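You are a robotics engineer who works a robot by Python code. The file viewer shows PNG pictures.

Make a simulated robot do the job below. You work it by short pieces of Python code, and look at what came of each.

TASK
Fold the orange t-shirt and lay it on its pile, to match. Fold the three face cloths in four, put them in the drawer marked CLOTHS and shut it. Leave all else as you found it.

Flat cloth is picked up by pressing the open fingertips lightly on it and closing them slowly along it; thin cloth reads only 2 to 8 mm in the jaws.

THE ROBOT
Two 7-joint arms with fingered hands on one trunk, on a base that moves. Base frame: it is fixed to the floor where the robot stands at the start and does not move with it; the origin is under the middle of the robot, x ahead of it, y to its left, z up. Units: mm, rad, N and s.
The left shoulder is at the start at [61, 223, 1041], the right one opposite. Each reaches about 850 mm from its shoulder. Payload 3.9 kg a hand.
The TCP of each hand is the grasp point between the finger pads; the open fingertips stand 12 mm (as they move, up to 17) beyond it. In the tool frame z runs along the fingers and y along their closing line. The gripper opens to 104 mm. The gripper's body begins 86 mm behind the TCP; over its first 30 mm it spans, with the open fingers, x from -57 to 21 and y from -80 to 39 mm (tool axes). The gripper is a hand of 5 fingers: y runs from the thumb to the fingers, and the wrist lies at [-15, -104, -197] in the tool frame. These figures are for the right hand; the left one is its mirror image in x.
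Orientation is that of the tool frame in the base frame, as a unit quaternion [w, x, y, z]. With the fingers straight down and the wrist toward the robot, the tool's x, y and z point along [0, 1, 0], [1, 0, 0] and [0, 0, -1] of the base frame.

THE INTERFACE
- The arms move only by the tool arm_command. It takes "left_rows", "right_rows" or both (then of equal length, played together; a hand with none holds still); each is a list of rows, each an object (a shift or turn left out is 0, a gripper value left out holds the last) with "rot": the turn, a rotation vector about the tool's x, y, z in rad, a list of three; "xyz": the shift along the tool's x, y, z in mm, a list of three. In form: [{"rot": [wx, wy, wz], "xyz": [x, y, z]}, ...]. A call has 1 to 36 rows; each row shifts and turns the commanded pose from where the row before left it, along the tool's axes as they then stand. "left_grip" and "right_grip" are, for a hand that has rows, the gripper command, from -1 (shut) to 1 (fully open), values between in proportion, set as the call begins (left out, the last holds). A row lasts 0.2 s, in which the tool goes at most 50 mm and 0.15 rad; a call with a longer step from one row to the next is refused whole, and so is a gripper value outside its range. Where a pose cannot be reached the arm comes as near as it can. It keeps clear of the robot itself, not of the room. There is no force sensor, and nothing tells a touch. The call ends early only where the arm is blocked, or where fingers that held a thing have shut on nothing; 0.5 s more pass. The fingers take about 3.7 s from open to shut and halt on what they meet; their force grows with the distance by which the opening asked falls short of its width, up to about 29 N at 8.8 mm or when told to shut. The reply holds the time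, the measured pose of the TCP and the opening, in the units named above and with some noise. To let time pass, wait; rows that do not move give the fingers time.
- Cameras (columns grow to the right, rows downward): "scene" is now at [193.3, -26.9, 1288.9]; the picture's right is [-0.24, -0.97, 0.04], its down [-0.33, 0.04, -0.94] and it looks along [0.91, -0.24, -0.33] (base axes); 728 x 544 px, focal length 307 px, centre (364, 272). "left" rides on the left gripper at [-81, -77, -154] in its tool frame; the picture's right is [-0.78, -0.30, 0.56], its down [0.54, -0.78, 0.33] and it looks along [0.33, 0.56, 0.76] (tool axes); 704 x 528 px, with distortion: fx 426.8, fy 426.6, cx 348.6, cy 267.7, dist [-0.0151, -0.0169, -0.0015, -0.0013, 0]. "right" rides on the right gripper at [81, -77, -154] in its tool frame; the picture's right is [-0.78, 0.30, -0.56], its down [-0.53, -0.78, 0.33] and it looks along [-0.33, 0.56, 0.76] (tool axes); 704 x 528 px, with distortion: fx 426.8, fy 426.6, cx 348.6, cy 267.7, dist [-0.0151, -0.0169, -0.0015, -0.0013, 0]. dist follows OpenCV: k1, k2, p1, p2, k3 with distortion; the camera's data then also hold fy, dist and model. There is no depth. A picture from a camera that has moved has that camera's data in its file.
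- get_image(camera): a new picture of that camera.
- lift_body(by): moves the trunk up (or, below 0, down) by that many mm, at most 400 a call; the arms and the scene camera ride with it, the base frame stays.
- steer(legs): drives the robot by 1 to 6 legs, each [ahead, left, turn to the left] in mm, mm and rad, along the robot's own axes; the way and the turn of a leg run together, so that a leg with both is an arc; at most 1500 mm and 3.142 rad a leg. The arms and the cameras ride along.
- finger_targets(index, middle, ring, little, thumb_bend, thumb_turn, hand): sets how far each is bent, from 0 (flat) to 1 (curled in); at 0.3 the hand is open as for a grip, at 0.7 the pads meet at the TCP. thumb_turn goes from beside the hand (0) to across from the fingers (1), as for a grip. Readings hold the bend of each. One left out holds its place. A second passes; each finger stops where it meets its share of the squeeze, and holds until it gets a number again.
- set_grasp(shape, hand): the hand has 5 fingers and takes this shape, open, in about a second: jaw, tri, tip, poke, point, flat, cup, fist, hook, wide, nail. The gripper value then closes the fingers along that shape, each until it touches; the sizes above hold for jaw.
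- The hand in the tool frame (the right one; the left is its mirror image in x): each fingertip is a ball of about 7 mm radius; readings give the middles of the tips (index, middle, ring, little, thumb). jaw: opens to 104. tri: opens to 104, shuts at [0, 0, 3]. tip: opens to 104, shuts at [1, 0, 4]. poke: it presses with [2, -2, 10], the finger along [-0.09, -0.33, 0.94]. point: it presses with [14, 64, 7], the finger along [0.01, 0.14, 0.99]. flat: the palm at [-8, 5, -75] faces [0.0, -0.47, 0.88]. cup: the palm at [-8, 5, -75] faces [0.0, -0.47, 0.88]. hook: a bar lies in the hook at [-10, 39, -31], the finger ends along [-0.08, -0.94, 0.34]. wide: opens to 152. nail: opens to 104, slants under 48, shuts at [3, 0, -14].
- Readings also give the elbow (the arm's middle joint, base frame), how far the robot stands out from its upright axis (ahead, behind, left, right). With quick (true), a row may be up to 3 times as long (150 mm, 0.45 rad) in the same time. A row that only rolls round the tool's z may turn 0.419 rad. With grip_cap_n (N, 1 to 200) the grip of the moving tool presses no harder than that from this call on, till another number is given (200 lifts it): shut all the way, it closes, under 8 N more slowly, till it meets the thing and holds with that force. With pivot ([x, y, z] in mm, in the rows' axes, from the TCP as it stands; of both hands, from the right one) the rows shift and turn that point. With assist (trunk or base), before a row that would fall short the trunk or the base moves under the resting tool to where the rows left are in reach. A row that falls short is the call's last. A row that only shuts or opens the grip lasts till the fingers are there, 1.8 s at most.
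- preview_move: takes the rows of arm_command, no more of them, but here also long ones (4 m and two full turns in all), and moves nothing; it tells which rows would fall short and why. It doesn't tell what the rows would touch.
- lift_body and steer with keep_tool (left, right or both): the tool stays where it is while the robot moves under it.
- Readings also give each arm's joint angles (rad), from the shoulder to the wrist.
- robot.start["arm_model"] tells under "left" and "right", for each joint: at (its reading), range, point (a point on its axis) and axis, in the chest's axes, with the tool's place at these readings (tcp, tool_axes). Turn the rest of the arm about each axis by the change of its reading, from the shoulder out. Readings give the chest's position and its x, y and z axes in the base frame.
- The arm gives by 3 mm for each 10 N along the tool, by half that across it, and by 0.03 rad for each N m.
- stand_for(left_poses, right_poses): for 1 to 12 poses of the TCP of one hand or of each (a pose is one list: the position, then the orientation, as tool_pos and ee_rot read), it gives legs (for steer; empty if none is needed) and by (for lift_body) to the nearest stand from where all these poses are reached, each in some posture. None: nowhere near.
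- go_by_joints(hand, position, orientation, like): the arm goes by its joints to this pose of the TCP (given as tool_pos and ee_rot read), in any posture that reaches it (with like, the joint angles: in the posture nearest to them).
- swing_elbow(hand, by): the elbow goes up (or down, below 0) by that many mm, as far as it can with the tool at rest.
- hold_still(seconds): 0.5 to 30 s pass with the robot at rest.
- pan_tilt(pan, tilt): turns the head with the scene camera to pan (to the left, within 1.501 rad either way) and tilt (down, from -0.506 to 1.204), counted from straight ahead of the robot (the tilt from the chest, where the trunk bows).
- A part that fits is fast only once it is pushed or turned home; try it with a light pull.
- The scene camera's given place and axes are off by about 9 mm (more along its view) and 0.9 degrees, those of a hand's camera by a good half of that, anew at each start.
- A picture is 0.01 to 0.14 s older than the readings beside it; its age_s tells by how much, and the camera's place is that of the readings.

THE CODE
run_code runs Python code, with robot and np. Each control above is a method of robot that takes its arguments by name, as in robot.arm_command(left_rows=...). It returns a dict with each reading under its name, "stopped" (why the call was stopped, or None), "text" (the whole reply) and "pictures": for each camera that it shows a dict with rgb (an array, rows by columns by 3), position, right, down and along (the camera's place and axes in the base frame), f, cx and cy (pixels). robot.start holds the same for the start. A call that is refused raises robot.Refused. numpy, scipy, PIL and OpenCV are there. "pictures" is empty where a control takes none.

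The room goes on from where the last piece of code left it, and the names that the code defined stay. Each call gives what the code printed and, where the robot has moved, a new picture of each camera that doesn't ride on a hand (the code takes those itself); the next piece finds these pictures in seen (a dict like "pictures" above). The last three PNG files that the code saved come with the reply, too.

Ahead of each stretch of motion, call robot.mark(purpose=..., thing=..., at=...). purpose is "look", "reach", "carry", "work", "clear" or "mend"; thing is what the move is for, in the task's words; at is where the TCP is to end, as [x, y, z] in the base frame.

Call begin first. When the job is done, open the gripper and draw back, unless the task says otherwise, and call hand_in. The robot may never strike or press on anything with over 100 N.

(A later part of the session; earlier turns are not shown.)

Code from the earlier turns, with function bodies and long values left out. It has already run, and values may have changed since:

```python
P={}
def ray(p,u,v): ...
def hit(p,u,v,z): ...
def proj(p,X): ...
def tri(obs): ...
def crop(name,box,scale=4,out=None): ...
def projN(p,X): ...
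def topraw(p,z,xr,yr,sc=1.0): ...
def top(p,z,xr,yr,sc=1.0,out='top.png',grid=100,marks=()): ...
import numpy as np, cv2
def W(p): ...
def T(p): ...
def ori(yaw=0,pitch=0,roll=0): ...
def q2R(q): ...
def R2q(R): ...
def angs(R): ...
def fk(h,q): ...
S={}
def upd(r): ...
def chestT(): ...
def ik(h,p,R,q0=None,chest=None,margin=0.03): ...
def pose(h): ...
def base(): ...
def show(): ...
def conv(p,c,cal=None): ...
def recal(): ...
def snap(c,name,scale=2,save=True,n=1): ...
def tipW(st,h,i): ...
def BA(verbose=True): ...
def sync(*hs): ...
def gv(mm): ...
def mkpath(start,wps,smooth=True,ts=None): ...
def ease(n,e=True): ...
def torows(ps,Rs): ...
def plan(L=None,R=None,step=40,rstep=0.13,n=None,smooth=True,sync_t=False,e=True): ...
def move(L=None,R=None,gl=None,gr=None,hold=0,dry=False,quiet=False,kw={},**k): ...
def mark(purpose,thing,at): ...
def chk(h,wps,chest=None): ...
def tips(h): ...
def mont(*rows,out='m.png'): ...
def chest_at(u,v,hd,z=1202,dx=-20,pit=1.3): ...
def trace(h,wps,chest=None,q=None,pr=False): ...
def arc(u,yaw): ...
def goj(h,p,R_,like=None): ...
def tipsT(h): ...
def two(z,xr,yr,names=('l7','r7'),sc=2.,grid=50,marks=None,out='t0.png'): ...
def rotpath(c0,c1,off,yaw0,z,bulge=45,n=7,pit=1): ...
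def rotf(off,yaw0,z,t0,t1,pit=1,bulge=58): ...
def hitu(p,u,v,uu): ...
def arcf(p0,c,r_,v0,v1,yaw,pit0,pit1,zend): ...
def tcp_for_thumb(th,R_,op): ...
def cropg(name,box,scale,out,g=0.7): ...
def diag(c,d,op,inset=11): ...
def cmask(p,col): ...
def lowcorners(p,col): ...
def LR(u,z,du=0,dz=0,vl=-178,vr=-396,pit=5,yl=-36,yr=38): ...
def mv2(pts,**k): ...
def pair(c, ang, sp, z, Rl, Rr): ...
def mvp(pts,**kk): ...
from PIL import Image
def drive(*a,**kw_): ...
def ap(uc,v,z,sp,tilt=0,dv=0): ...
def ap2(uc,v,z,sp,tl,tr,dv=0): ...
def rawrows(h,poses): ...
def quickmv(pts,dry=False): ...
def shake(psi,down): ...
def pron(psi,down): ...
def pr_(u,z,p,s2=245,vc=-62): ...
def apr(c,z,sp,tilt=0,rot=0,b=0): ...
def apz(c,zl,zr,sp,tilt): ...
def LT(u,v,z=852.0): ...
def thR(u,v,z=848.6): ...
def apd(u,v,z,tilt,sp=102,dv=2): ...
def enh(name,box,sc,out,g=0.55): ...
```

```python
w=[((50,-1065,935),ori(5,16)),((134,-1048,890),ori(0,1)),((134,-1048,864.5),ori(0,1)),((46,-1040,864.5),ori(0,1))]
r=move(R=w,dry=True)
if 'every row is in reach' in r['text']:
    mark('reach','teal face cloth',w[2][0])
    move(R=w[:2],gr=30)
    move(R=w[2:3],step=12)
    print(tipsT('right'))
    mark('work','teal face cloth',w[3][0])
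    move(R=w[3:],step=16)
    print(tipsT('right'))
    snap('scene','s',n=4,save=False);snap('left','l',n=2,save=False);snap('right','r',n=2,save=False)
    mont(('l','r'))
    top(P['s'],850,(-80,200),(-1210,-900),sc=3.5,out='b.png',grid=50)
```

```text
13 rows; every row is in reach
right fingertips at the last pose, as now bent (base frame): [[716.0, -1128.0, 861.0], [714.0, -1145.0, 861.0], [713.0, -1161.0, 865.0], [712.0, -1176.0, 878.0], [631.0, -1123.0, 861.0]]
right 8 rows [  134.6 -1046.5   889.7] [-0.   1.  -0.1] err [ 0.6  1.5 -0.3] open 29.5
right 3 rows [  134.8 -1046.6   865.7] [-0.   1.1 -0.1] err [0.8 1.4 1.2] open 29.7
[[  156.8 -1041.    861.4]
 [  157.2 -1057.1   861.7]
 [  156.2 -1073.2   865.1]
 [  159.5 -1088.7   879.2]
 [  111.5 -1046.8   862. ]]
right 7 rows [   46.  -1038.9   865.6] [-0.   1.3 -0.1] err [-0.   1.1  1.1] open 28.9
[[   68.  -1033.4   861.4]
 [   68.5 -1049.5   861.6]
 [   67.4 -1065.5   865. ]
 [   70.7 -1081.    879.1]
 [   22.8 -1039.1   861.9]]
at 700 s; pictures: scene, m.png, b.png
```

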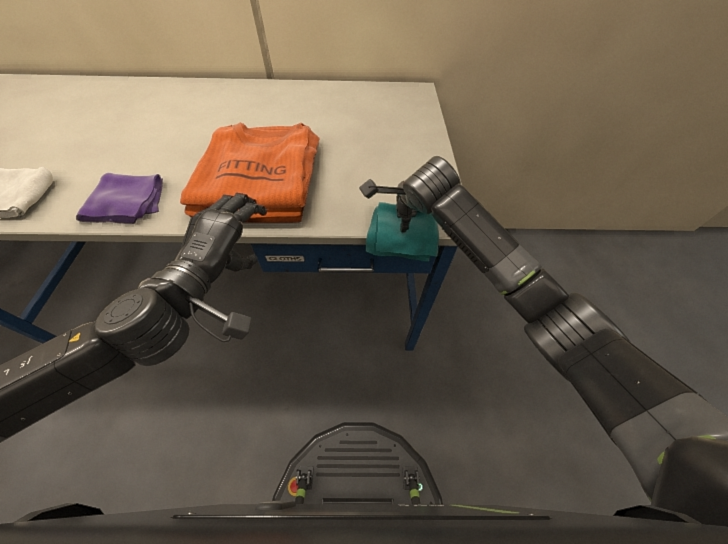

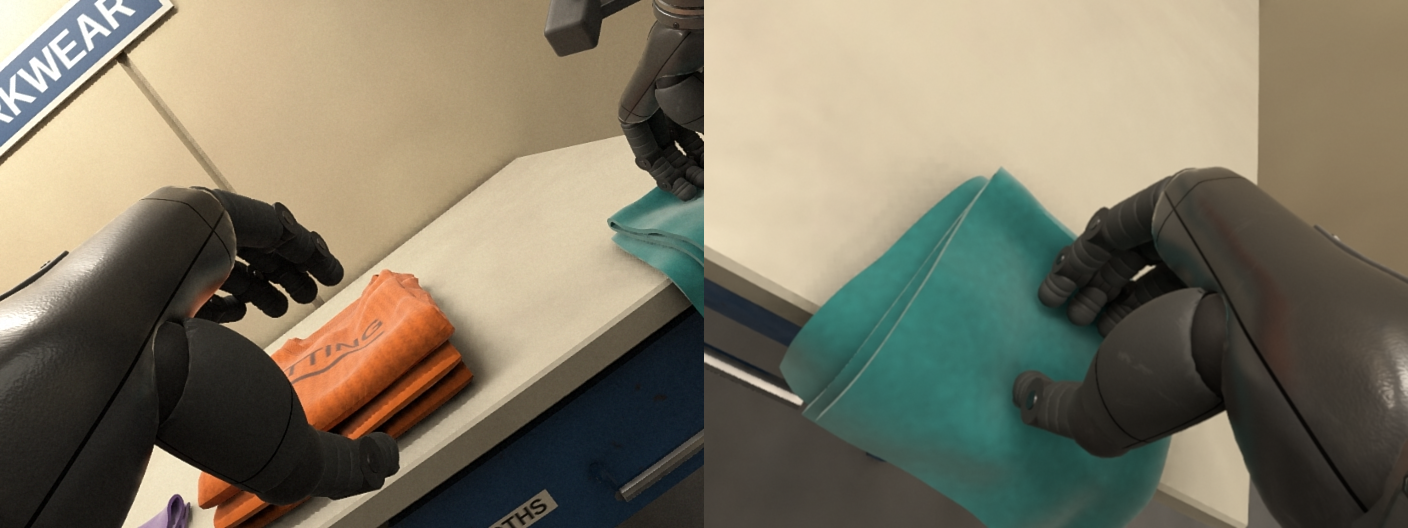

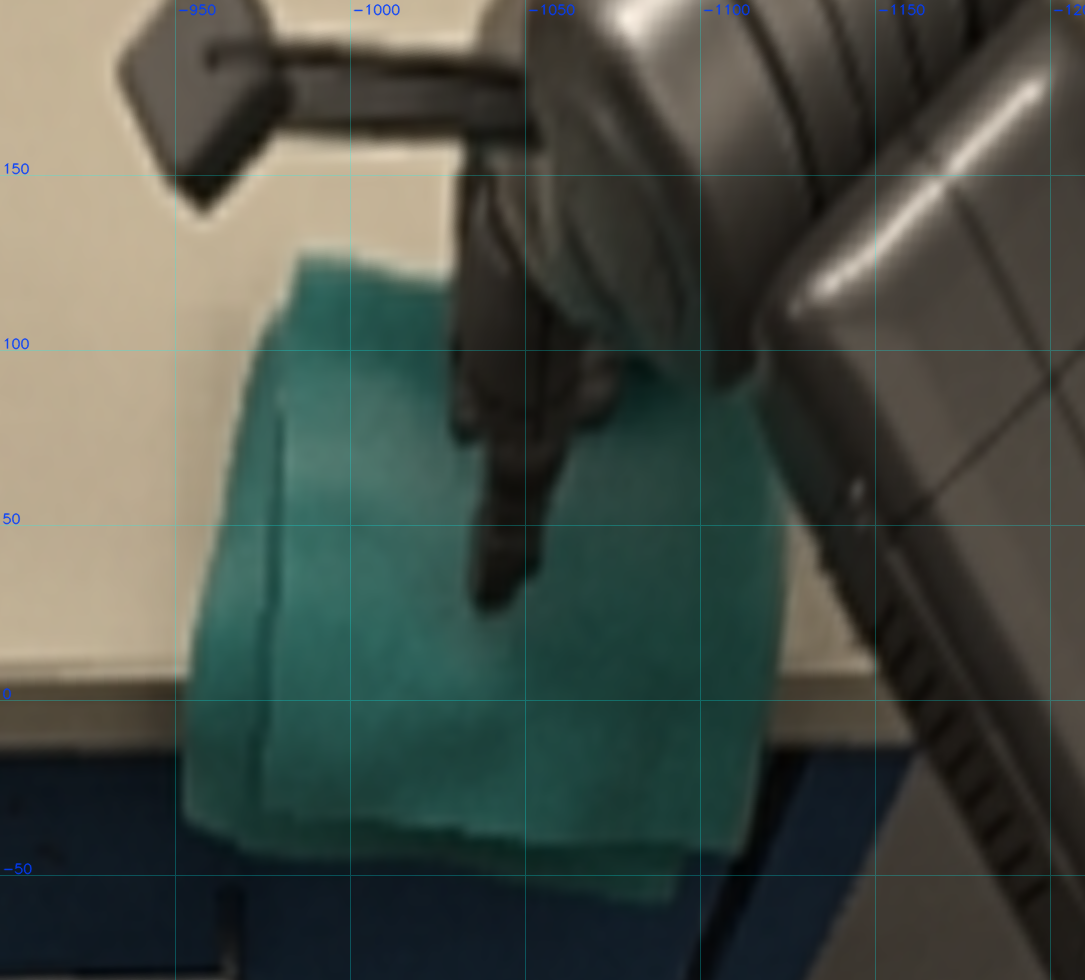

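```python
import dis,io
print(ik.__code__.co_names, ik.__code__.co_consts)
for ch in [(-690,-950,1080),(-690,-950,1020),(-660,-950,1080)]:
    print(ch)
    chk('left',[((-60,-885,740),ori(-10,48)),((2,-890,720),ori(0,48)),((-160,-890,720),ori(0,45)),((-330,-890,720),ori(0,40))],np.array(ch,float))
    chk('right',[((-40,-1040,840),ori(0,55)),((-4,-1040,848),ori(0,55)),((-120,-1020,850),ori(0,55)),((-60,-1020,780),ori(0,45)),((-115,-1020,708),ori(0,20))],np.array(ch,float))
```

```text
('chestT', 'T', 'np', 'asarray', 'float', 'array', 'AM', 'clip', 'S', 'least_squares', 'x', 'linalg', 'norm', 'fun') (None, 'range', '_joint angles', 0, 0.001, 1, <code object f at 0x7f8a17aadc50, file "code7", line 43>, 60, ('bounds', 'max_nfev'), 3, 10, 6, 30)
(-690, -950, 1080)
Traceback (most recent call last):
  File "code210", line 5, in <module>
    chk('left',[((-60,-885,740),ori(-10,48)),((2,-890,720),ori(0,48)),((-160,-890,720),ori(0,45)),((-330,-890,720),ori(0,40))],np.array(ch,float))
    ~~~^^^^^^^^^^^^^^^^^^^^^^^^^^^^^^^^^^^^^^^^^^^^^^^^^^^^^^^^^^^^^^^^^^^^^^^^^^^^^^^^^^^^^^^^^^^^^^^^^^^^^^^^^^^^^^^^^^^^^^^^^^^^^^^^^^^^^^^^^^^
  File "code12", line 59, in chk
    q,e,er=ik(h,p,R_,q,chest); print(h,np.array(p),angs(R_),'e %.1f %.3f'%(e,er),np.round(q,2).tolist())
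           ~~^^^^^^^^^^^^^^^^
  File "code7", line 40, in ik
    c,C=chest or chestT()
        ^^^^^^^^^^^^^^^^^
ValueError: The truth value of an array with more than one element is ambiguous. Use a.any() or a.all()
at 700 s; pictures: none, as the robot has not moved
```

```python
cc,CC=chestT(); print(cc,CC)
for ch in [(-690,-950,1080),(-690,-950,1020),(-650,-950,1080)]:
    print(ch)
    chk('left',[((-60,-885,740),ori(-10,48)),((2,-890,720),ori(0,48)),((-160,-890,720),ori(0,45)),((-330,-890,720),ori(0,40))],(np.array(ch,float),CC))
    chk('right',[((-40,-1040,840),ori(0,55)),((-4,-1040,848),ori(0,55)),((-120,-1020,850),ori(0,55)),((-60,-1020,780),ori(0,45)),((-115,-1020,708),ori(0,20))],(np.array(ch,float),CC))
```

```text
[-573.9 -944.7 1202.7] [[ 1. -0.  0.]
 [ 0.  1.  0.]
 [-0. -0.  1.]]
(-690, -950, 1080)
left [ -60 -885  740] [-10.  48.  -0.] e 0.0 0.000 [0.48, 0.32, -0.83, 1.5, -0.82, -0.58, 1.38]
left [   2 -890  720] [ 0. 48.  0.] e 0.0 0.000 [0.61, 0.12, -0.82, 1.12, -1.03, -0.65, 1.58]
left [-160 -890  720] [ 0. 45.  0.] e 0.0 0.000 [0.26, 0.31, -0.89, 1.76, -0.94, -0.93, 1.34]
left [-330 -890  720] [ 0. 40.  0.] e 0.0 0.000 [-0.08, 0.43, -1.04, 2.16, -1.12, -1.17, 1.29]
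right [  -40 -1040   840] [ 0. 55.  0.] e 0.0 0.000 [0.62, 0.37, -0.89, 1.64, -0.78, -0.87, 1.37]
right [   -4 -1040   848] [ 0. 55.  0.] e 0.0 0.000 [0.7, 0.33, -0.88, 1.51, -0.76, -0.81, 1.38]
right [ -120 -1020   850] [ 0. 55.  0.] e 0.0 0.000 [0.49, 0.4, -0.93, 1.92, -0.82, -1.05, 1.27]
right [  -60 -1020   780] [ 0. 45.  0.] e 0.0 0.000 [0.58, 0.33, -0.92, 1.61, -0.65, -0.93, 1.29]
right [ -115 -1020   708] [ 0. 20.  0.] e 0.0 0.000 [0.59, 0.35, -0.93, 1.67, -0.16, -1.15, 1.04]
(-690, -950, 1020)
left [ -60 -885  740] [-10.  48.  -0.] e 0.0 0.000 [0.64, 0.43, -0.98, 1.65, -0.59, -0.76, 1.33]
left [   2 -890  720] [ 0. 48.  0.] e 0.0 0.000 [0.73, 0.23, -0.97, 1.31, -0.74, -0.8, 1.44]
left [-160 -890  720] [ 0. 45.  0.] e 0.0 0.000 [0.44, 0.4, -1.03, 1.92, -0.75, -1.14, 1.28]
left [-330 -890  720] [ 0. 40.  0.] e 0.0 0.000 [0.13, 0.47, -1.2, 2.33, -0.99, -1.42, 1.18]
right [  -40 -1040   840] [ 0. 55.  0.] e 0.0 0.000 [0.65, 0.35, -0.8, 1.75, -0.61, -0.92, 1.15]
right [   -4 -1040   848] [ 0. 55.  0.] e 0.0 0.000 [0.74, 0.31, -0.79, 1.62, -0.59, -0.86, 1.16]
right [ -120 -1020   850] [ 0. 55.  0.] e 0.0 0.000 [0.54, 0.36, -0.85, 2.03, -0.67, -1.12, 1.07]
right [  -60 -1020   780] [ 0. 45.  0.] e 0.0 0.000 [0.61, 0.31, -0.83, 1.74, -0.51, -1.01, 1.08]
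right [ -115 -1020   708] [ 0. 20.  0.] e 0.0 0.000 [0.61, 0.31, -0.82, 1.78, -0.1, -1.29, 0.89]
(-650, -950, 1080)
left [ -60 -885  740] [-10.  48.  -0.] e 0.0 0.000 [0.4, 0.37, -0.85, 1.65, -0.83, -0.65, 1.36]
left [   2 -890  720] [ 0. 48.  0.] e 0.0 0.000 [0.51, 0.17, -0.83, 1.31, -1.0, -0.72, 1.5]
left [-160 -890  720] [ 0. 45.  0.] e 0.0 0.000 [0.17, 0.34, -0.92, 1.87, -1.0, -0.98, 1.34]
left [-330 -890  720] [ 0. 40.  0.] e 0.0 0.000 [-0.18, 0.45, -1.09, 2.2, -1.24, -1.19, 1.31]
right [  -40 -1040   840] [ 0. 55.  0.] e 0.0 0.000 [0.55, 0.42, -0.91, 1.79, -0.79, -0.96, 1.35]
right [   -4 -1040   848] [ 0. 55.  0.] e 0.0 0.000 [0.63, 0.39, -0.9, 1.67, -0.75, -0.9, 1.36]
right [ -120 -1020   850] [ 0. 55.  0.] e 0.0 0.000 [0.42, 0.43, -0.97, 2.04, -0.86, -1.13, 1.26]
right [  -60 -1020   780] [ 0. 45.  0.] e 0.0 0.000 [0.51, 0.37, -0.94, 1.76, -0.68, -1.01, 1.28]
right [ -115 -1020   708] [ 0. 20.  0.] e 0.0 0.000 [0.51, 0.39, -0.94, 1.81, -0.21, -1.22, 1.06]
at 700 s; pictures: none, as the robot has not moved
```

```python
mark('reach','drawer marked CLOTHS',(-120,-860,790))
move(R=[((46,-1040,900),ori(0,4)),((10,-1090,1000),ori(6,45))],L=[((-70,-790,955),ori(-12,46)),((-30,-840,925),ori(-8,48))],gr=90,gl=46)
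drive(-672,-945,0)
upd(robot.lift_body(by=-115)); sync()
show();print(S['stands out'])
snap('scene','s',n=4,save=False);snap('left','l',n=3,save=False);snap('right','r',n=3,save=False)
mont(('l','r'))
```

```text
left 8 rows [ -30.1 -838.3  924.6] [-8.  47.8  0. ] err [-0.1  1.7 -0.4] open 45.9
right 8 rows [   10.3 -1089.1   999.5] [ 6.3 45.1 -0.3] err [ 0.3  0.9 -0.5] open 91.3
base [-671.2 -941.8   -0.3] None
left [-152.2 -842.6  811. ] [-8.9 48.   0.1] open 46.0 q [0.1, 0.2, -0.4, 2.11, -0.42, -0.62, 0.56] elb [-614.  -662.3  758. ]
right [ -115.  -1093.8   885.9] [ 5.8 45.  -0.3] open 91.3 q [0.36, 0.31, -0.35, 2.17, -0.16, -0.93, 0.48] elb [ -537.3 -1260.5   779. ]
base [-671.1 -941.8   -0.3] chest [-665.8 -944.4 1084.9] pitch 7.4 trunk [-202.0, 190.0] t 706.6 None
[610.0, 420.0, 350.0, 380.0]
at 707 s; pictures: scene, m.png
```

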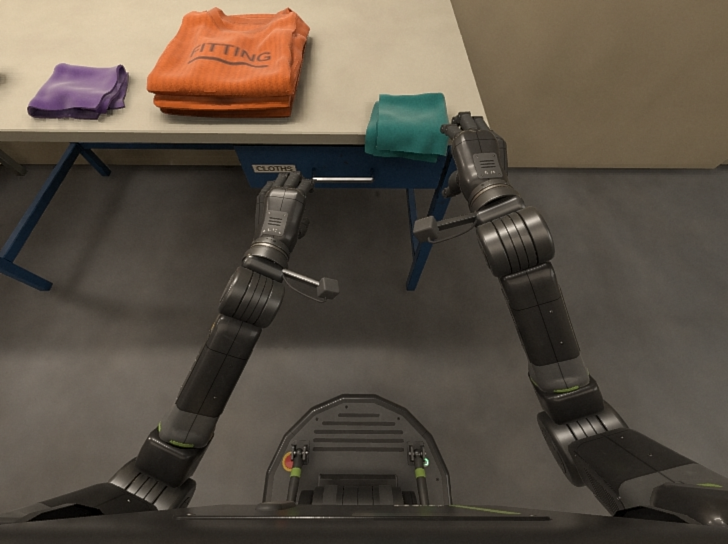

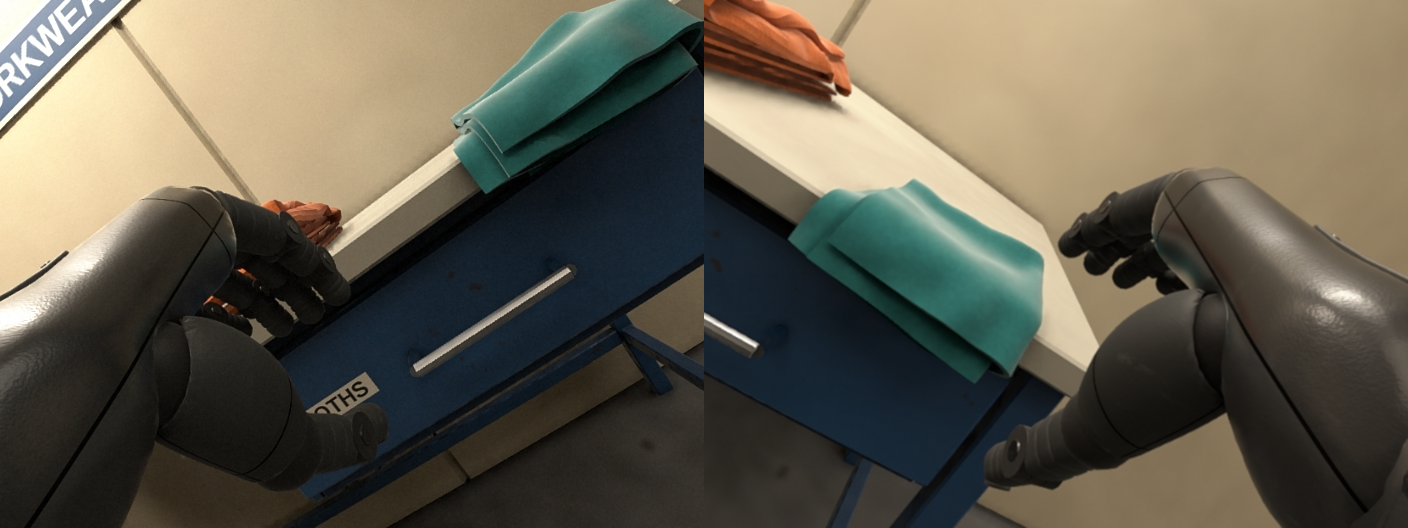

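```python
print('R end',tri([(P['l'],571,270),(P['r'],53,351)]),tri([(P['l'],571,270),(P['s'],373,180)]))
print('L end',tri([(P['l'],416,371),(P['s'],313,179)]))
print('teal corner',tri([(P['l'],486,193),(P['r'],789-704,238)]),tri([(P['l'],504,154),(P['r'],829-704,243)]))
print('teal low right',tri([(P['l'],697,66),(P['r'],977-704,382)]))
enh('l',(430,0,704,220),4,'a.png',0.8)
```

```text
R end (array([  -1. , -973.1,  724.1]), [0.03984493722361236, 0.039844937223540516]) (array([   4.7, -974.5,  721.7]), [0.18463833149787262, 0.18463833149785916])
L end (array([   6.5, -831.1,  720.6]), [0.6767912711696429, 0.6767912711698194])
teal corner (array([  -6.1, -953.4,  809.5]), [0.16460473068155332, 0.16460473068189826]) (array([ -15.4, -976.4,  825.4]), [0.5208240397244583, 0.5208240397244485])
teal low right (array([  -18.4, -1105.4,   798.8]), [0.1635294357630526, 0.16352943576302015])
at 707 s; pictures: a.png
```

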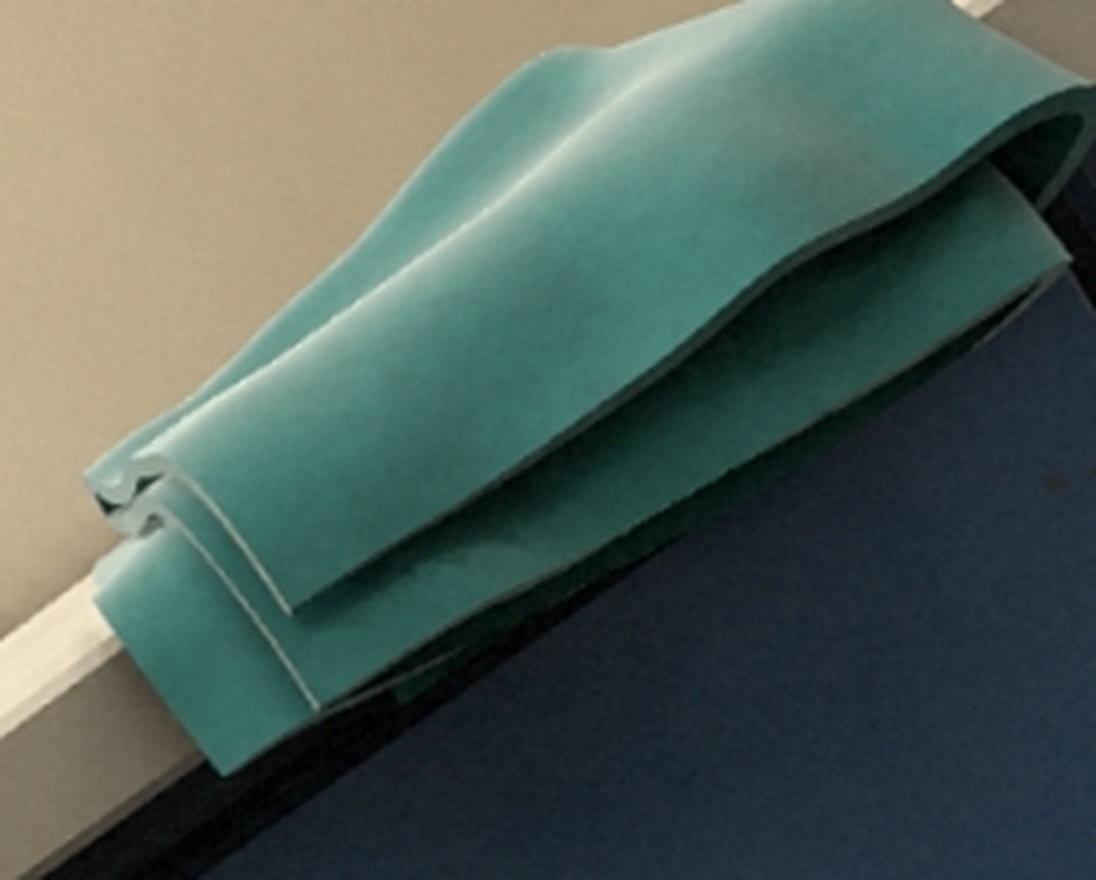

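```python
RP=ori(0,88)
def thumb_at(u,v,z,Rr_,op): return (tcp_for_thumb(np.array([u,v,z],float),Rr_,op),Rr_)
pre=thumb_at(-62,-1042,785,RP,80); print(pre[0])
wl=[((-75,-875,765),ori(-3,48))]
r=move(R=[pre,thumb_at(23,-1042,786,RP,80)],dry=True)
if 'every row is in reach' in r['text']:
    mark('reach','teal face cloth',pre[0])
    move(R=[pre],L=wl,gr=80)
    show();print(tipsT('right'))
    snap('scene','s',n=4,save=False);snap('left','l',n=3,save=False);snap('right','r',n=3,save=False)
    mont(('l','r'))
    enh('r',(0,0,704,528),2,'a.png',0.7)
```

```text
[  -63.4 -1042.    832.1]
10 rows; every row is in reach
right fingertips at the last pose, as now bent (base frame): [[656.0, -1123.0, 884.0], [654.0, -1140.0, 884.0], [648.0, -1155.0, 885.0], [631.0, -1168.0, 885.0], [651.0, -1128.0, 779.0]]
left 7 rows [ -74.  -874.7  763.8] [-3.1 47.8  0.3] err [ 1.   0.3 -1.2] open 46.0
right 7 rows [  -62.4 -1041.4   831. ] [-0.3 88.3  0.4] err [ 1.   0.6 -1.1] open 82.3
left [ -74.  -874.7  763.8] [-3.1 47.8  0.3] open 46.0 q [0.37, 0.18, -0.61, 1.72, -0.82, -0.67, 1.06] elb [-532.  -673.5  769. ]
right [  -62.4 -1041.4   831. ] [-0.3 88.3  0.4] open 82.3 q [0.49, 0.25, -0.79, 1.36, -2.04, -0.96, 2.29] elb [ -501.9 -1236.    785. ]
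base [-671.2 -941.8   -0.3] chest [-664.6 -944.3 1084.7] pitch 7.5 trunk [-202.0, 190.0] t 709.2 None
[[  -56.6 -1035.6   877.3]
 [  -57.3 -1052.1   878.1]
 [  -61.1 -1068.5   878.9]
 [  -75.2 -1084.3   879.2]
 [  -61.2 -1041.2   782.7]]
at 709 s; pictures: scene, m.png, a.png
```

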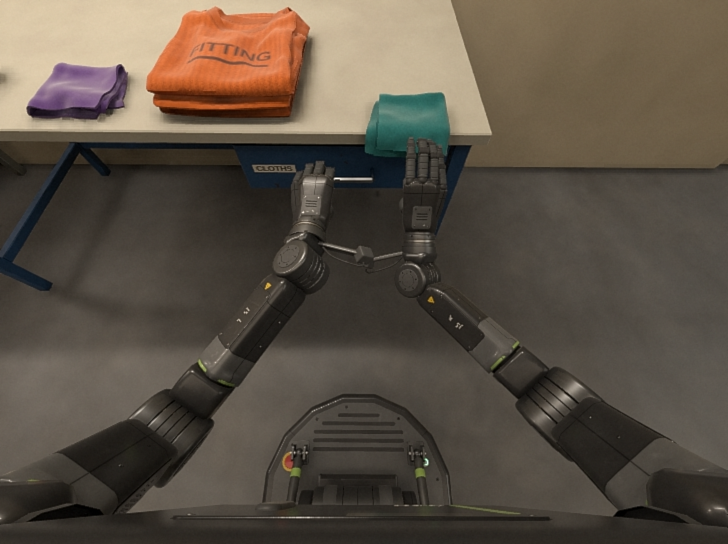

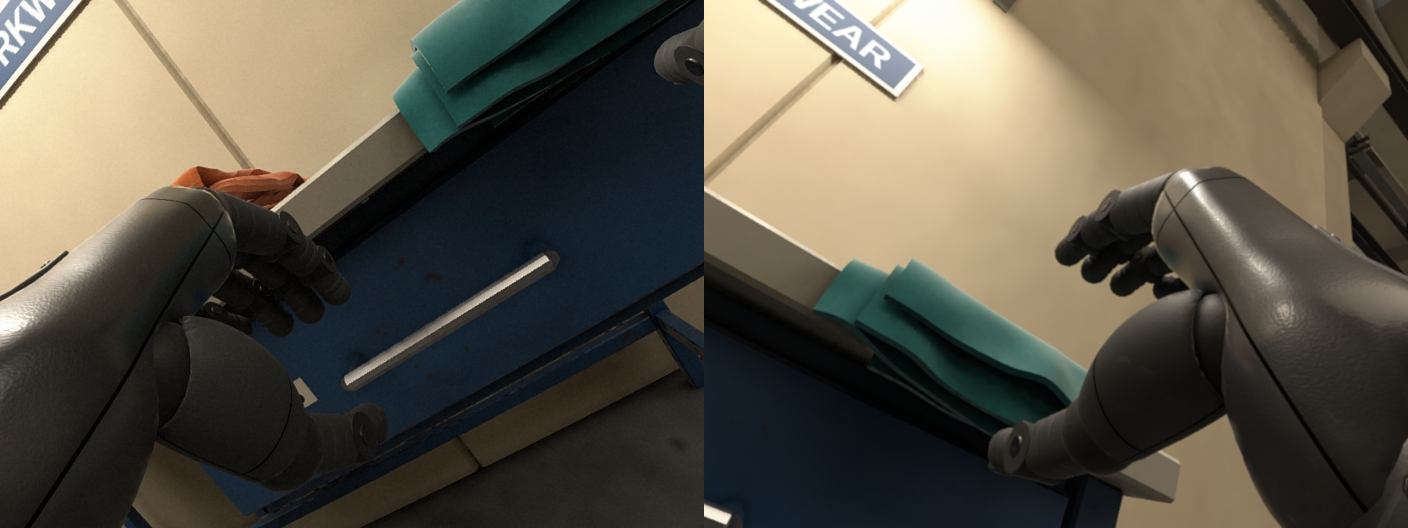

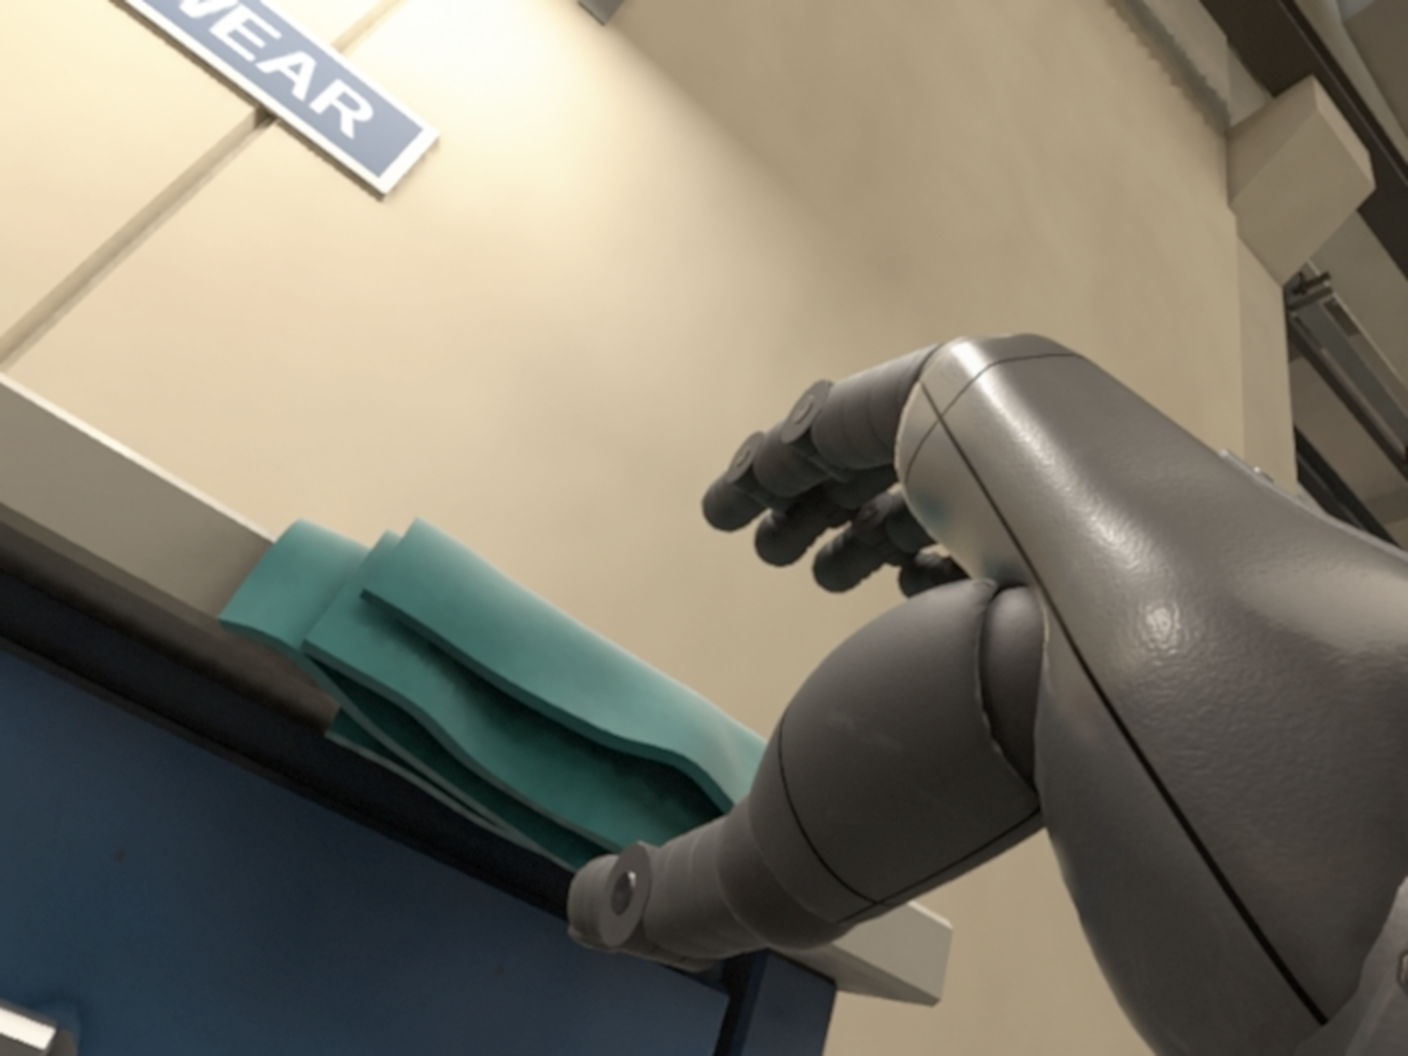

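```python
enh('l',(380,0,704,180),4,'a.png',0.6)
print('low corner',tri([(P['l'],486,120),(P['r'],163.5,367)]))
print('2nd corner',tri([(P['l'],430,152),(P['r'],110,310)]),'3rd',tri([(P['l'],459,126),(P['r'],151,323)]),'top',tri([(P['l'],447,93),(P['r'],181,297)]))
for u in (2,-4,-10,-16): print(u,[np.round(hitu(P['r'],x,y,u)) for x,y in ((165,368),(210,392),(255,419),(285,434))])
print('table lower edge',[np.round(hit(P['r'],x,y,813)) for x,y in ((0,251),(105,308),(467,503))], [np.round(hit(P['r'],x,y,840)) for x,y in ((0,186),(135,270))])
```

```text
low corner (array([  40.7, -991. ,  804.6]), [0.24366076075194343, 0.24366076075219015])
2nd corner (array([   4.2, -953. ,  809.5]), [0.3908338611393956, 0.3908338611399425]) 3rd (array([  -4.1, -971.6,  811.2]), [0.7757091880715359, 0.7757091880716083]) top (array([  -7., -976.,  828.]), [0.2747439624154712, 0.27474396241580284])
2 [array([   2., -987.,  797.]), array([    2., -1012.,   797.]), array([    2., -1039.,   795.]), array([    2., -1057.,   795.])]
-4 [array([  -4., -987.,  796.]), array([   -4., -1011.,   795.]), array([   -4., -1037.,   794.]), array([   -4., -1055.,   793.])]
-10 [array([ -10., -986.,  795.]), array([  -10., -1009.,   794.]), array([  -10., -1035.,   793.]), array([  -10., -1052.,   792.])]
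-16 [array([ -16., -986.,  794.]), array([  -16., -1008.,   793.]), array([  -16., -1033.,   791.]), array([  -16., -1050.,   791.])]
table lower edge [array([  20., -898.,  813.]), array([  20., -949.,  813.]), array([   37., -1231.,   813.])] [array([  20., -878.,  840.]), array([  27., -950.,  840.])]
at 709 s; pictures: a.png
```

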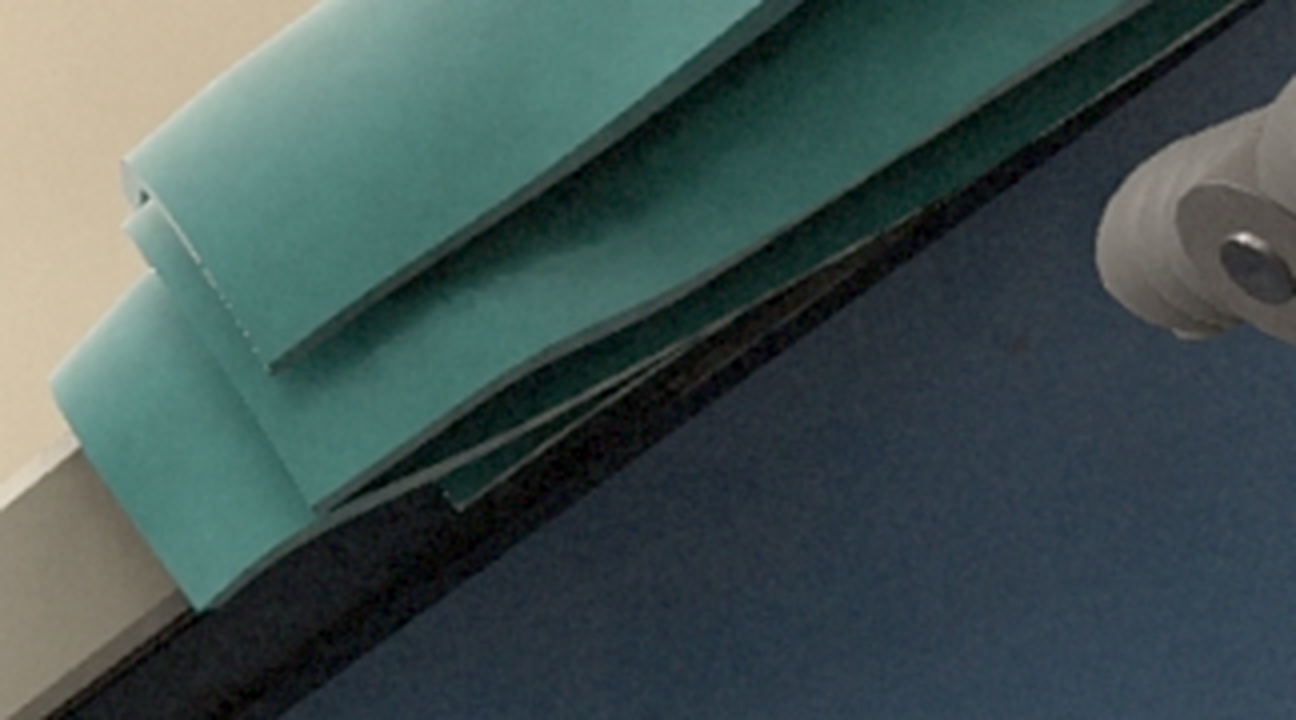

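```python
print('low corner',tri([(P['l'],495,127.5),(P['r'],163.5,367)]))
print('bar R',tri([(P['l'],552,262),(P['r'],28,517)]))
for z in (811,813,815): print(z,[np.round(hit(P['l'],x,y,z)) for x,y in ((386,174),(425,148))],[np.round(hit(P['r'],x,y,z)) for x,y in ((0,251),(105,308))])
for u in (6,12,18): print(u,[np.round(hitu(P['l'],x,y,u)) for x,y in ((380,128),(399,114),(386,174))],[np.round(hitu(P['r'],x,y,u)) for x,y in ((0,186),(0,251),(475,465),(467,503))])
print(P['l']['position'],P['r']['position'])
```

```text
low corner (array([  11., -988.,  799.]), [0.41323288899464616, 0.41323288899468813])
bar R (array([ -16.6, -970.9,  728. ]), [0.01910686709491023, 0.019106867095101038])
811 [array([-207., -946.,  811.]), array([-187., -950.,  811.])] [array([  12., -900.,  811.]), array([  12., -950.,  811.])]
813 [array([ -90., -936.,  813.]), array([   4., -952.,  813.])] [array([  20., -898.,  813.]), array([  20., -949.,  813.])]
815 [array([  27., -925.,  815.]), array([ 195., -955.,  815.])] [array([  28., -896.,  815.]), array([  28., -949.,  815.])]
6 [array([   6., -939.,  837.]), array([   6., -952.,  836.]), array([   6., -927.,  815.])] [array([   6., -883.,  835.]), array([   6., -902.,  810.]), array([    6., -1200.,   831.]), array([    6., -1199.,   806.])]
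12 [array([  12., -939.,  837.]), array([  12., -952.,  837.]), array([  12., -927.,  815.])] [array([  12., -881.,  837.]), array([  12., -900.,  811.]), array([   12., -1207.,   833.]), array([   12., -1205.,   807.])]
18 [array([  18., -939.,  838.]), array([  18., -952.,  837.]), array([  18., -926.,  815.])] [array([  18., -879.,  839.]), array([  18., -899.,  813.]), array([   18., -1213.,   835.]), array([   18., -1211.,   809.])]
[-240.6 -949.5  810.4] [-217.  -963.5  756. ]
at 709 s; pictures: none, as the robot has not moved
```

```python
vT=-1042
mark('reach','teal face cloth',thumb_at(-8,vT,808,RP,82)[0])
move(R=[thumb_at(0,vT,787.5,RP,82),thumb_at(24,vT,788.5,RP,82)],step=20)
print(tipsT('right')[4])
snap('left','l0',n=2,save=False);snap('right','r0',n=2,save=False)
move(R=[thumb_at(24,vT,793,RP,82),thumb_at(10,vT,796.5,RP,82),thumb_at(-4,vT,806,RP,82)],step=7)
print(tipsT('right')[4])
snap('left','l',n=2,save=False);snap('right','r',n=2,save=False)
mont(('l0','r0'),('l','r'))
enh('r',(120,230,480,500),3,'a.png',0.6)
```

```text
right 6 rows [   23.9 -1042.1   835.7] [ 1.6 88.2 -1.6] err [ 1.2 -0.1 -0.9] open 82.3
[   25.1 -1042.    787.4]
right 8 rows [   -4.3 -1041.2   853.5] [-0.1 88.2  0.1] err [ 1.   0.8 -0.6] open 82.3
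[   -3.1 -1041.    805.2]
at 714 s; pictures: scene, m.png, a.png
```

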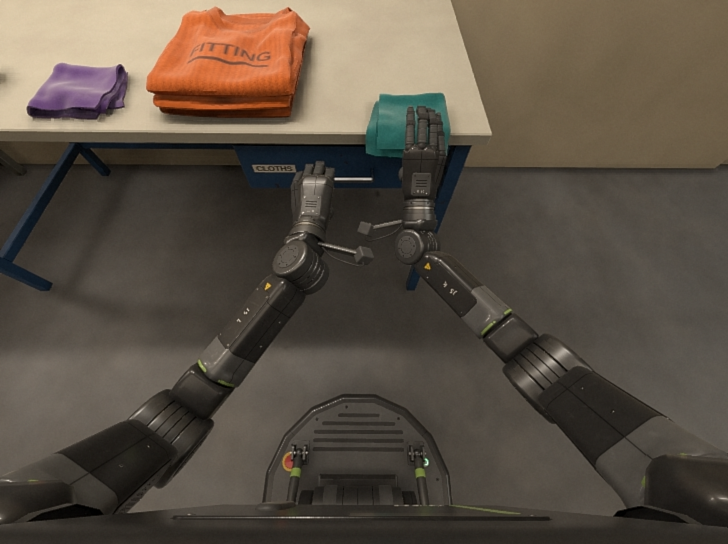

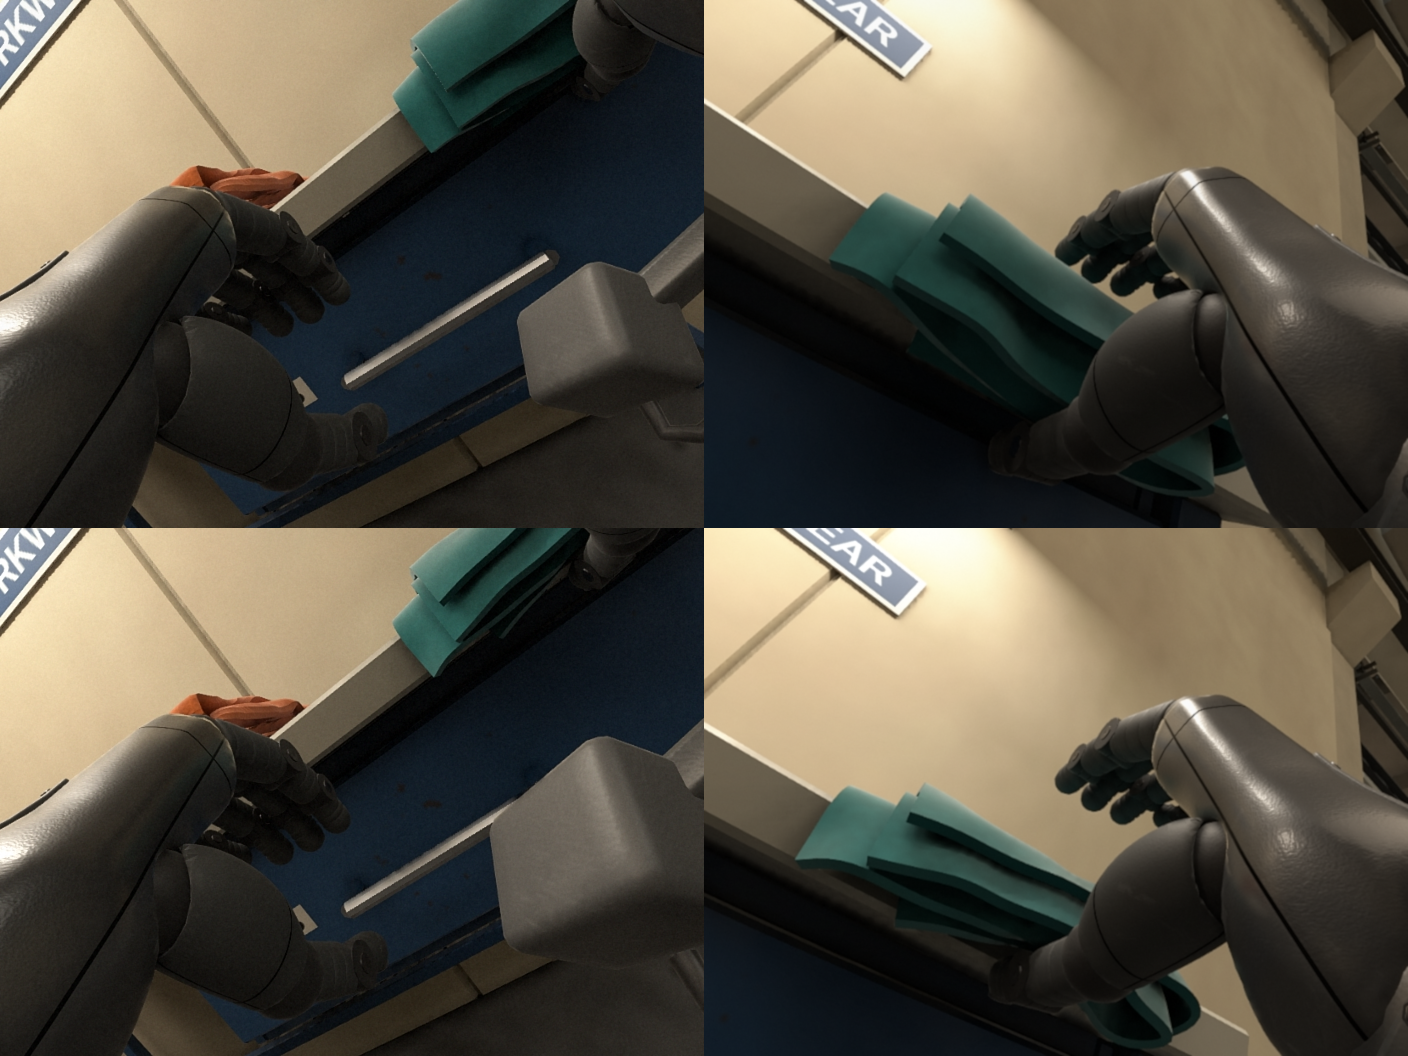

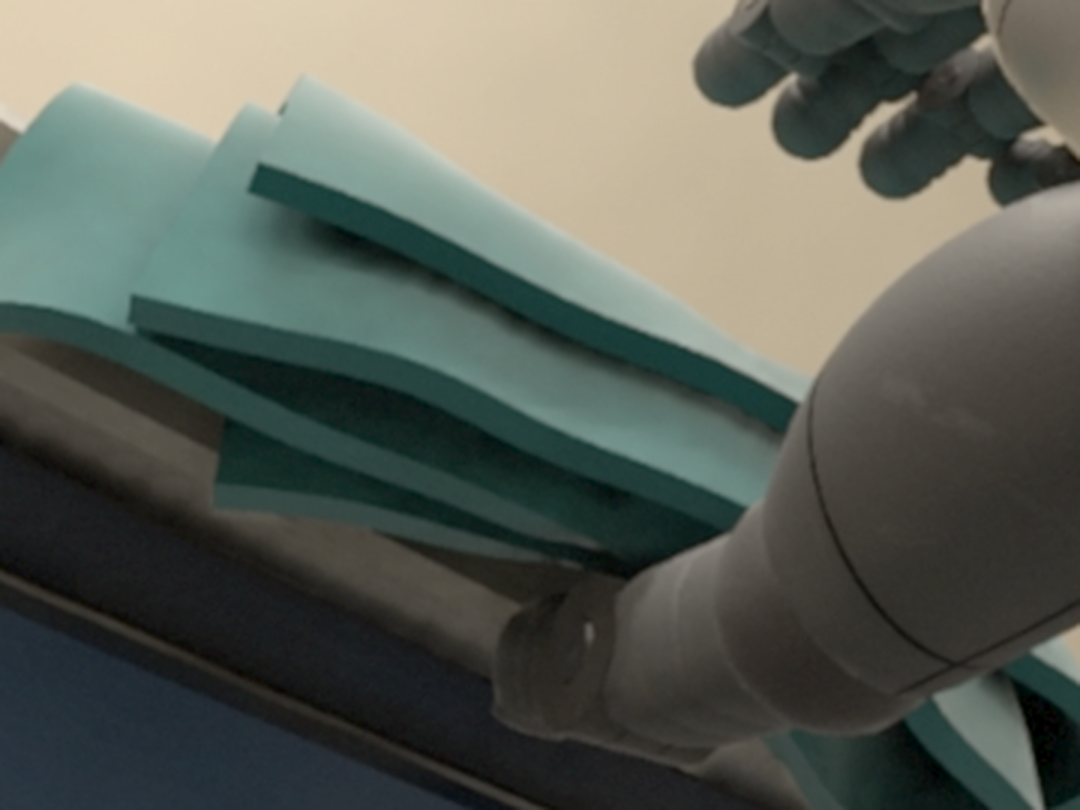

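```python
move(R=[((-10,vT,854),RP)],gr=0,n=4,e=False,hold=12)
show();print(tipsT('right'))
snap('scene','s',n=3,save=False);snap('left','l',n=2,save=False);snap('right','r',n=2,save=False)
mont(('l','r'))
enh('r',(150,180,510,480),3,'a.png',0.6)
```

```text
right 16 rows [   -9.4 -1041.5   853.8] [ 1.5 88.3 -1.5] err [ 0.6  0.5 -0.2] open 0.4
left [ -74.3 -874.3  763.2] [-3.1 47.7  0.3] open 46.0 q [0.37, 0.18, -0.61, 1.72, -0.82, -0.67, 1.06] elb [-532.  -673.5  769. ]
right [   -9.4 -1041.5   853.8] [ 1.5 88.3 -1.5] open 0.4 q [0.62, 0.2, -0.77, 1.22, -2.03, -0.91, 2.34] elb [ -461.6 -1220.    802. ]
base [-671.2 -941.8   -0.3] chest [-664.5 -944.2 1084.8] pitch 7.5 trunk [-202.0, 190.0] t 717.5 None
[[   -4.9 -1034.6   857.7]
 [   -5.5 -1053.9   858. ]
 [   -7.9 -1068.6   855.4]
 [  -20.6 -1084.3   894.3]
 [   -7.5 -1042.3   835.7]]
at 717 s; pictures: scene, m.png, a.png
```

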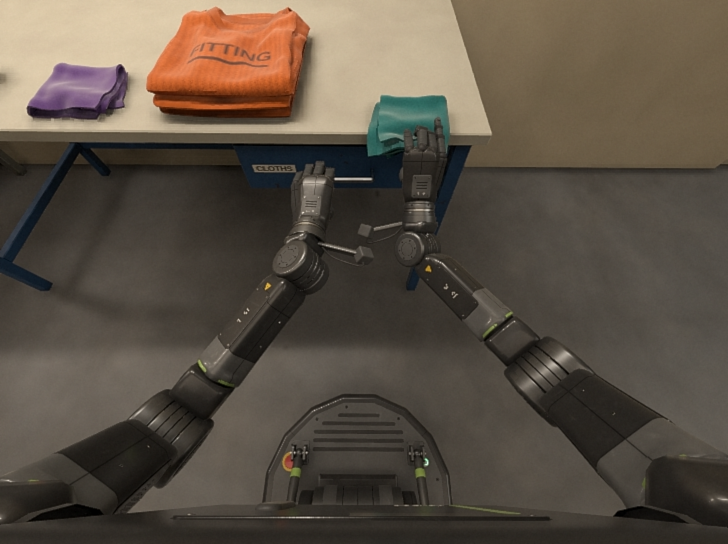

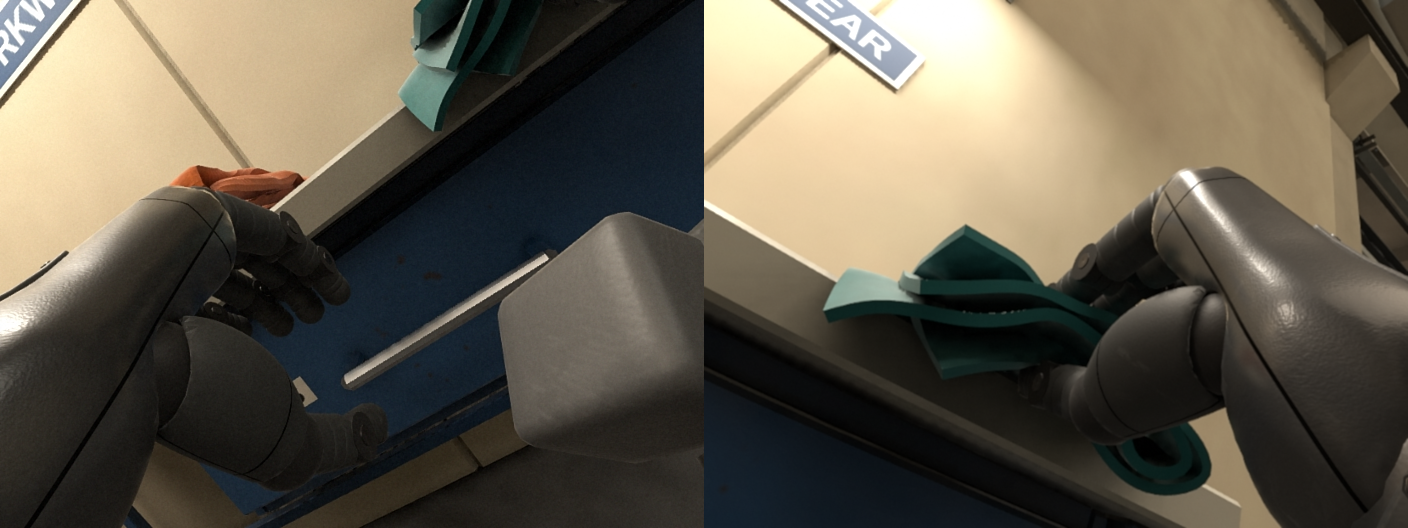

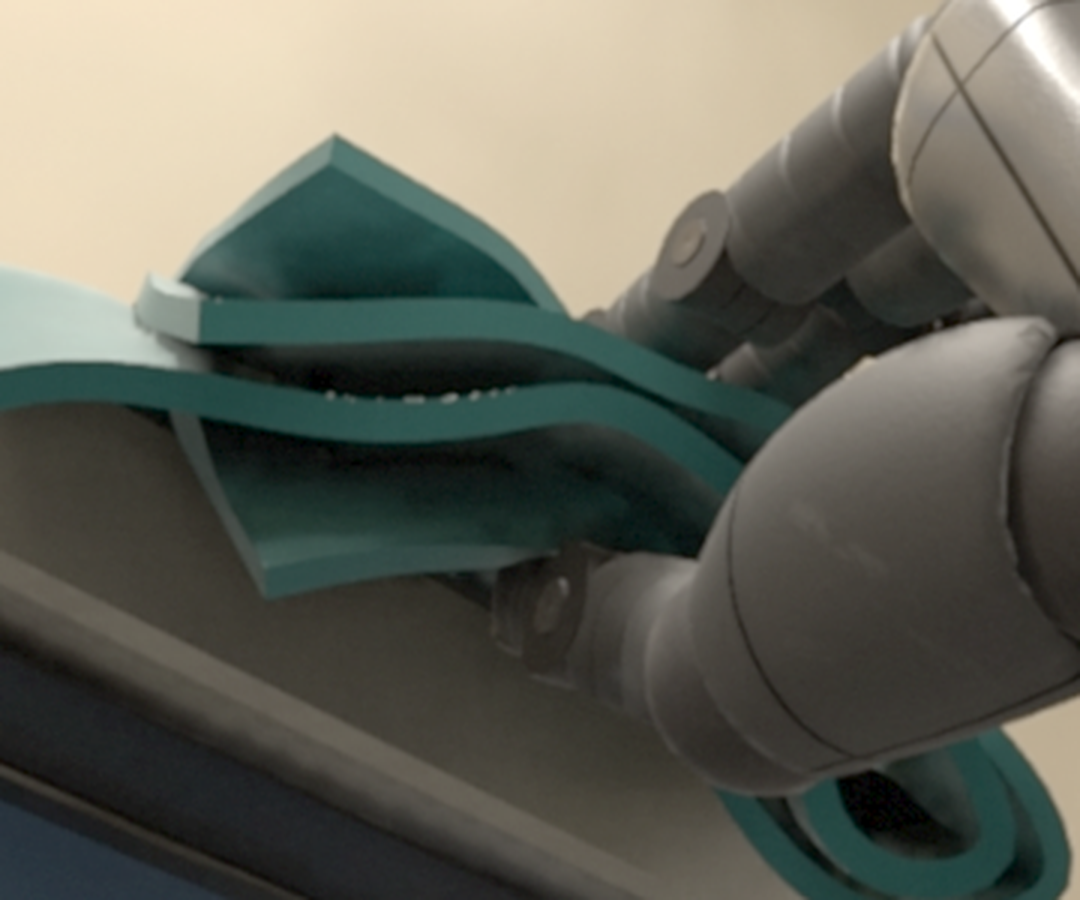

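```python
RH=ori(0,48)
wr=[((-14,vT,862),ori(0,72)),((-18,vT,870),ori(0,58))]
r=move(R=wr,dry=True)
mark('reach','drawer marked CLOTHS',(5,-903,720))
move(R=wr,gl=None)
move(L=[((-26,-903,749),RH)],gl=38)
show();print(tipsT('left'))
snap('scene','s',n=3,save=False);snap('left','l',n=3,save=False);snap('right','r',n=2,save=False)
mont(('l','r'))
enh('l',(200,150,704,528),2,'a.png',0.6)
```

```text
6 rows; every row is in reach
right fingertips at the last pose, as now bent (base frame): [[617.0, -1117.0, 871.0], [615.0, -1137.0, 871.0], [609.0, -1150.0, 870.0], [616.0, -1167.0, 910.0], [604.0, -1123.0, 853.0]]
right 6 rows [  -17.3 -1041.2   869.7] [-0.3 58.1  0.3] err [ 0.7  0.8 -0.3] open 0.0
left 2 rows [ -25.6 -903.   747.4] [-0.2 47.7  0.2] err [ 0.4  0.  -1.6] open 37.4
left [ -25.6 -903.   747.4] [-0.2 47.7  0.2] open 37.4 q [0.54, 0.11, -0.71, 1.44, -0.95, -0.72, 1.28] elb [-480.4 -700.5  787. ]
right [  -17.3 -1041.5   869.8] [-0.4 58.1  0.4] open 0.0 q [0.58, 0.23, -0.63, 1.7, -0.82, -0.71, 1.14] elb [ -472.3 -1231.4   799. ]
base [-671.2 -941.8   -0.3] chest [-664.3 -944.8 1085.1] pitch 7.5 trunk [-202.0, 190.0] t 720.1 None
[[  -6.8 -909.8  764.4]
 [  -6.9 -891.4  763.6]
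 [  -7.3 -874.6  767. ]
 [ -14.8 -860.9  777.1]
 [ -39.1 -902.5  728.6]]
at 720 s; pictures: scene, m.png, a.png
```

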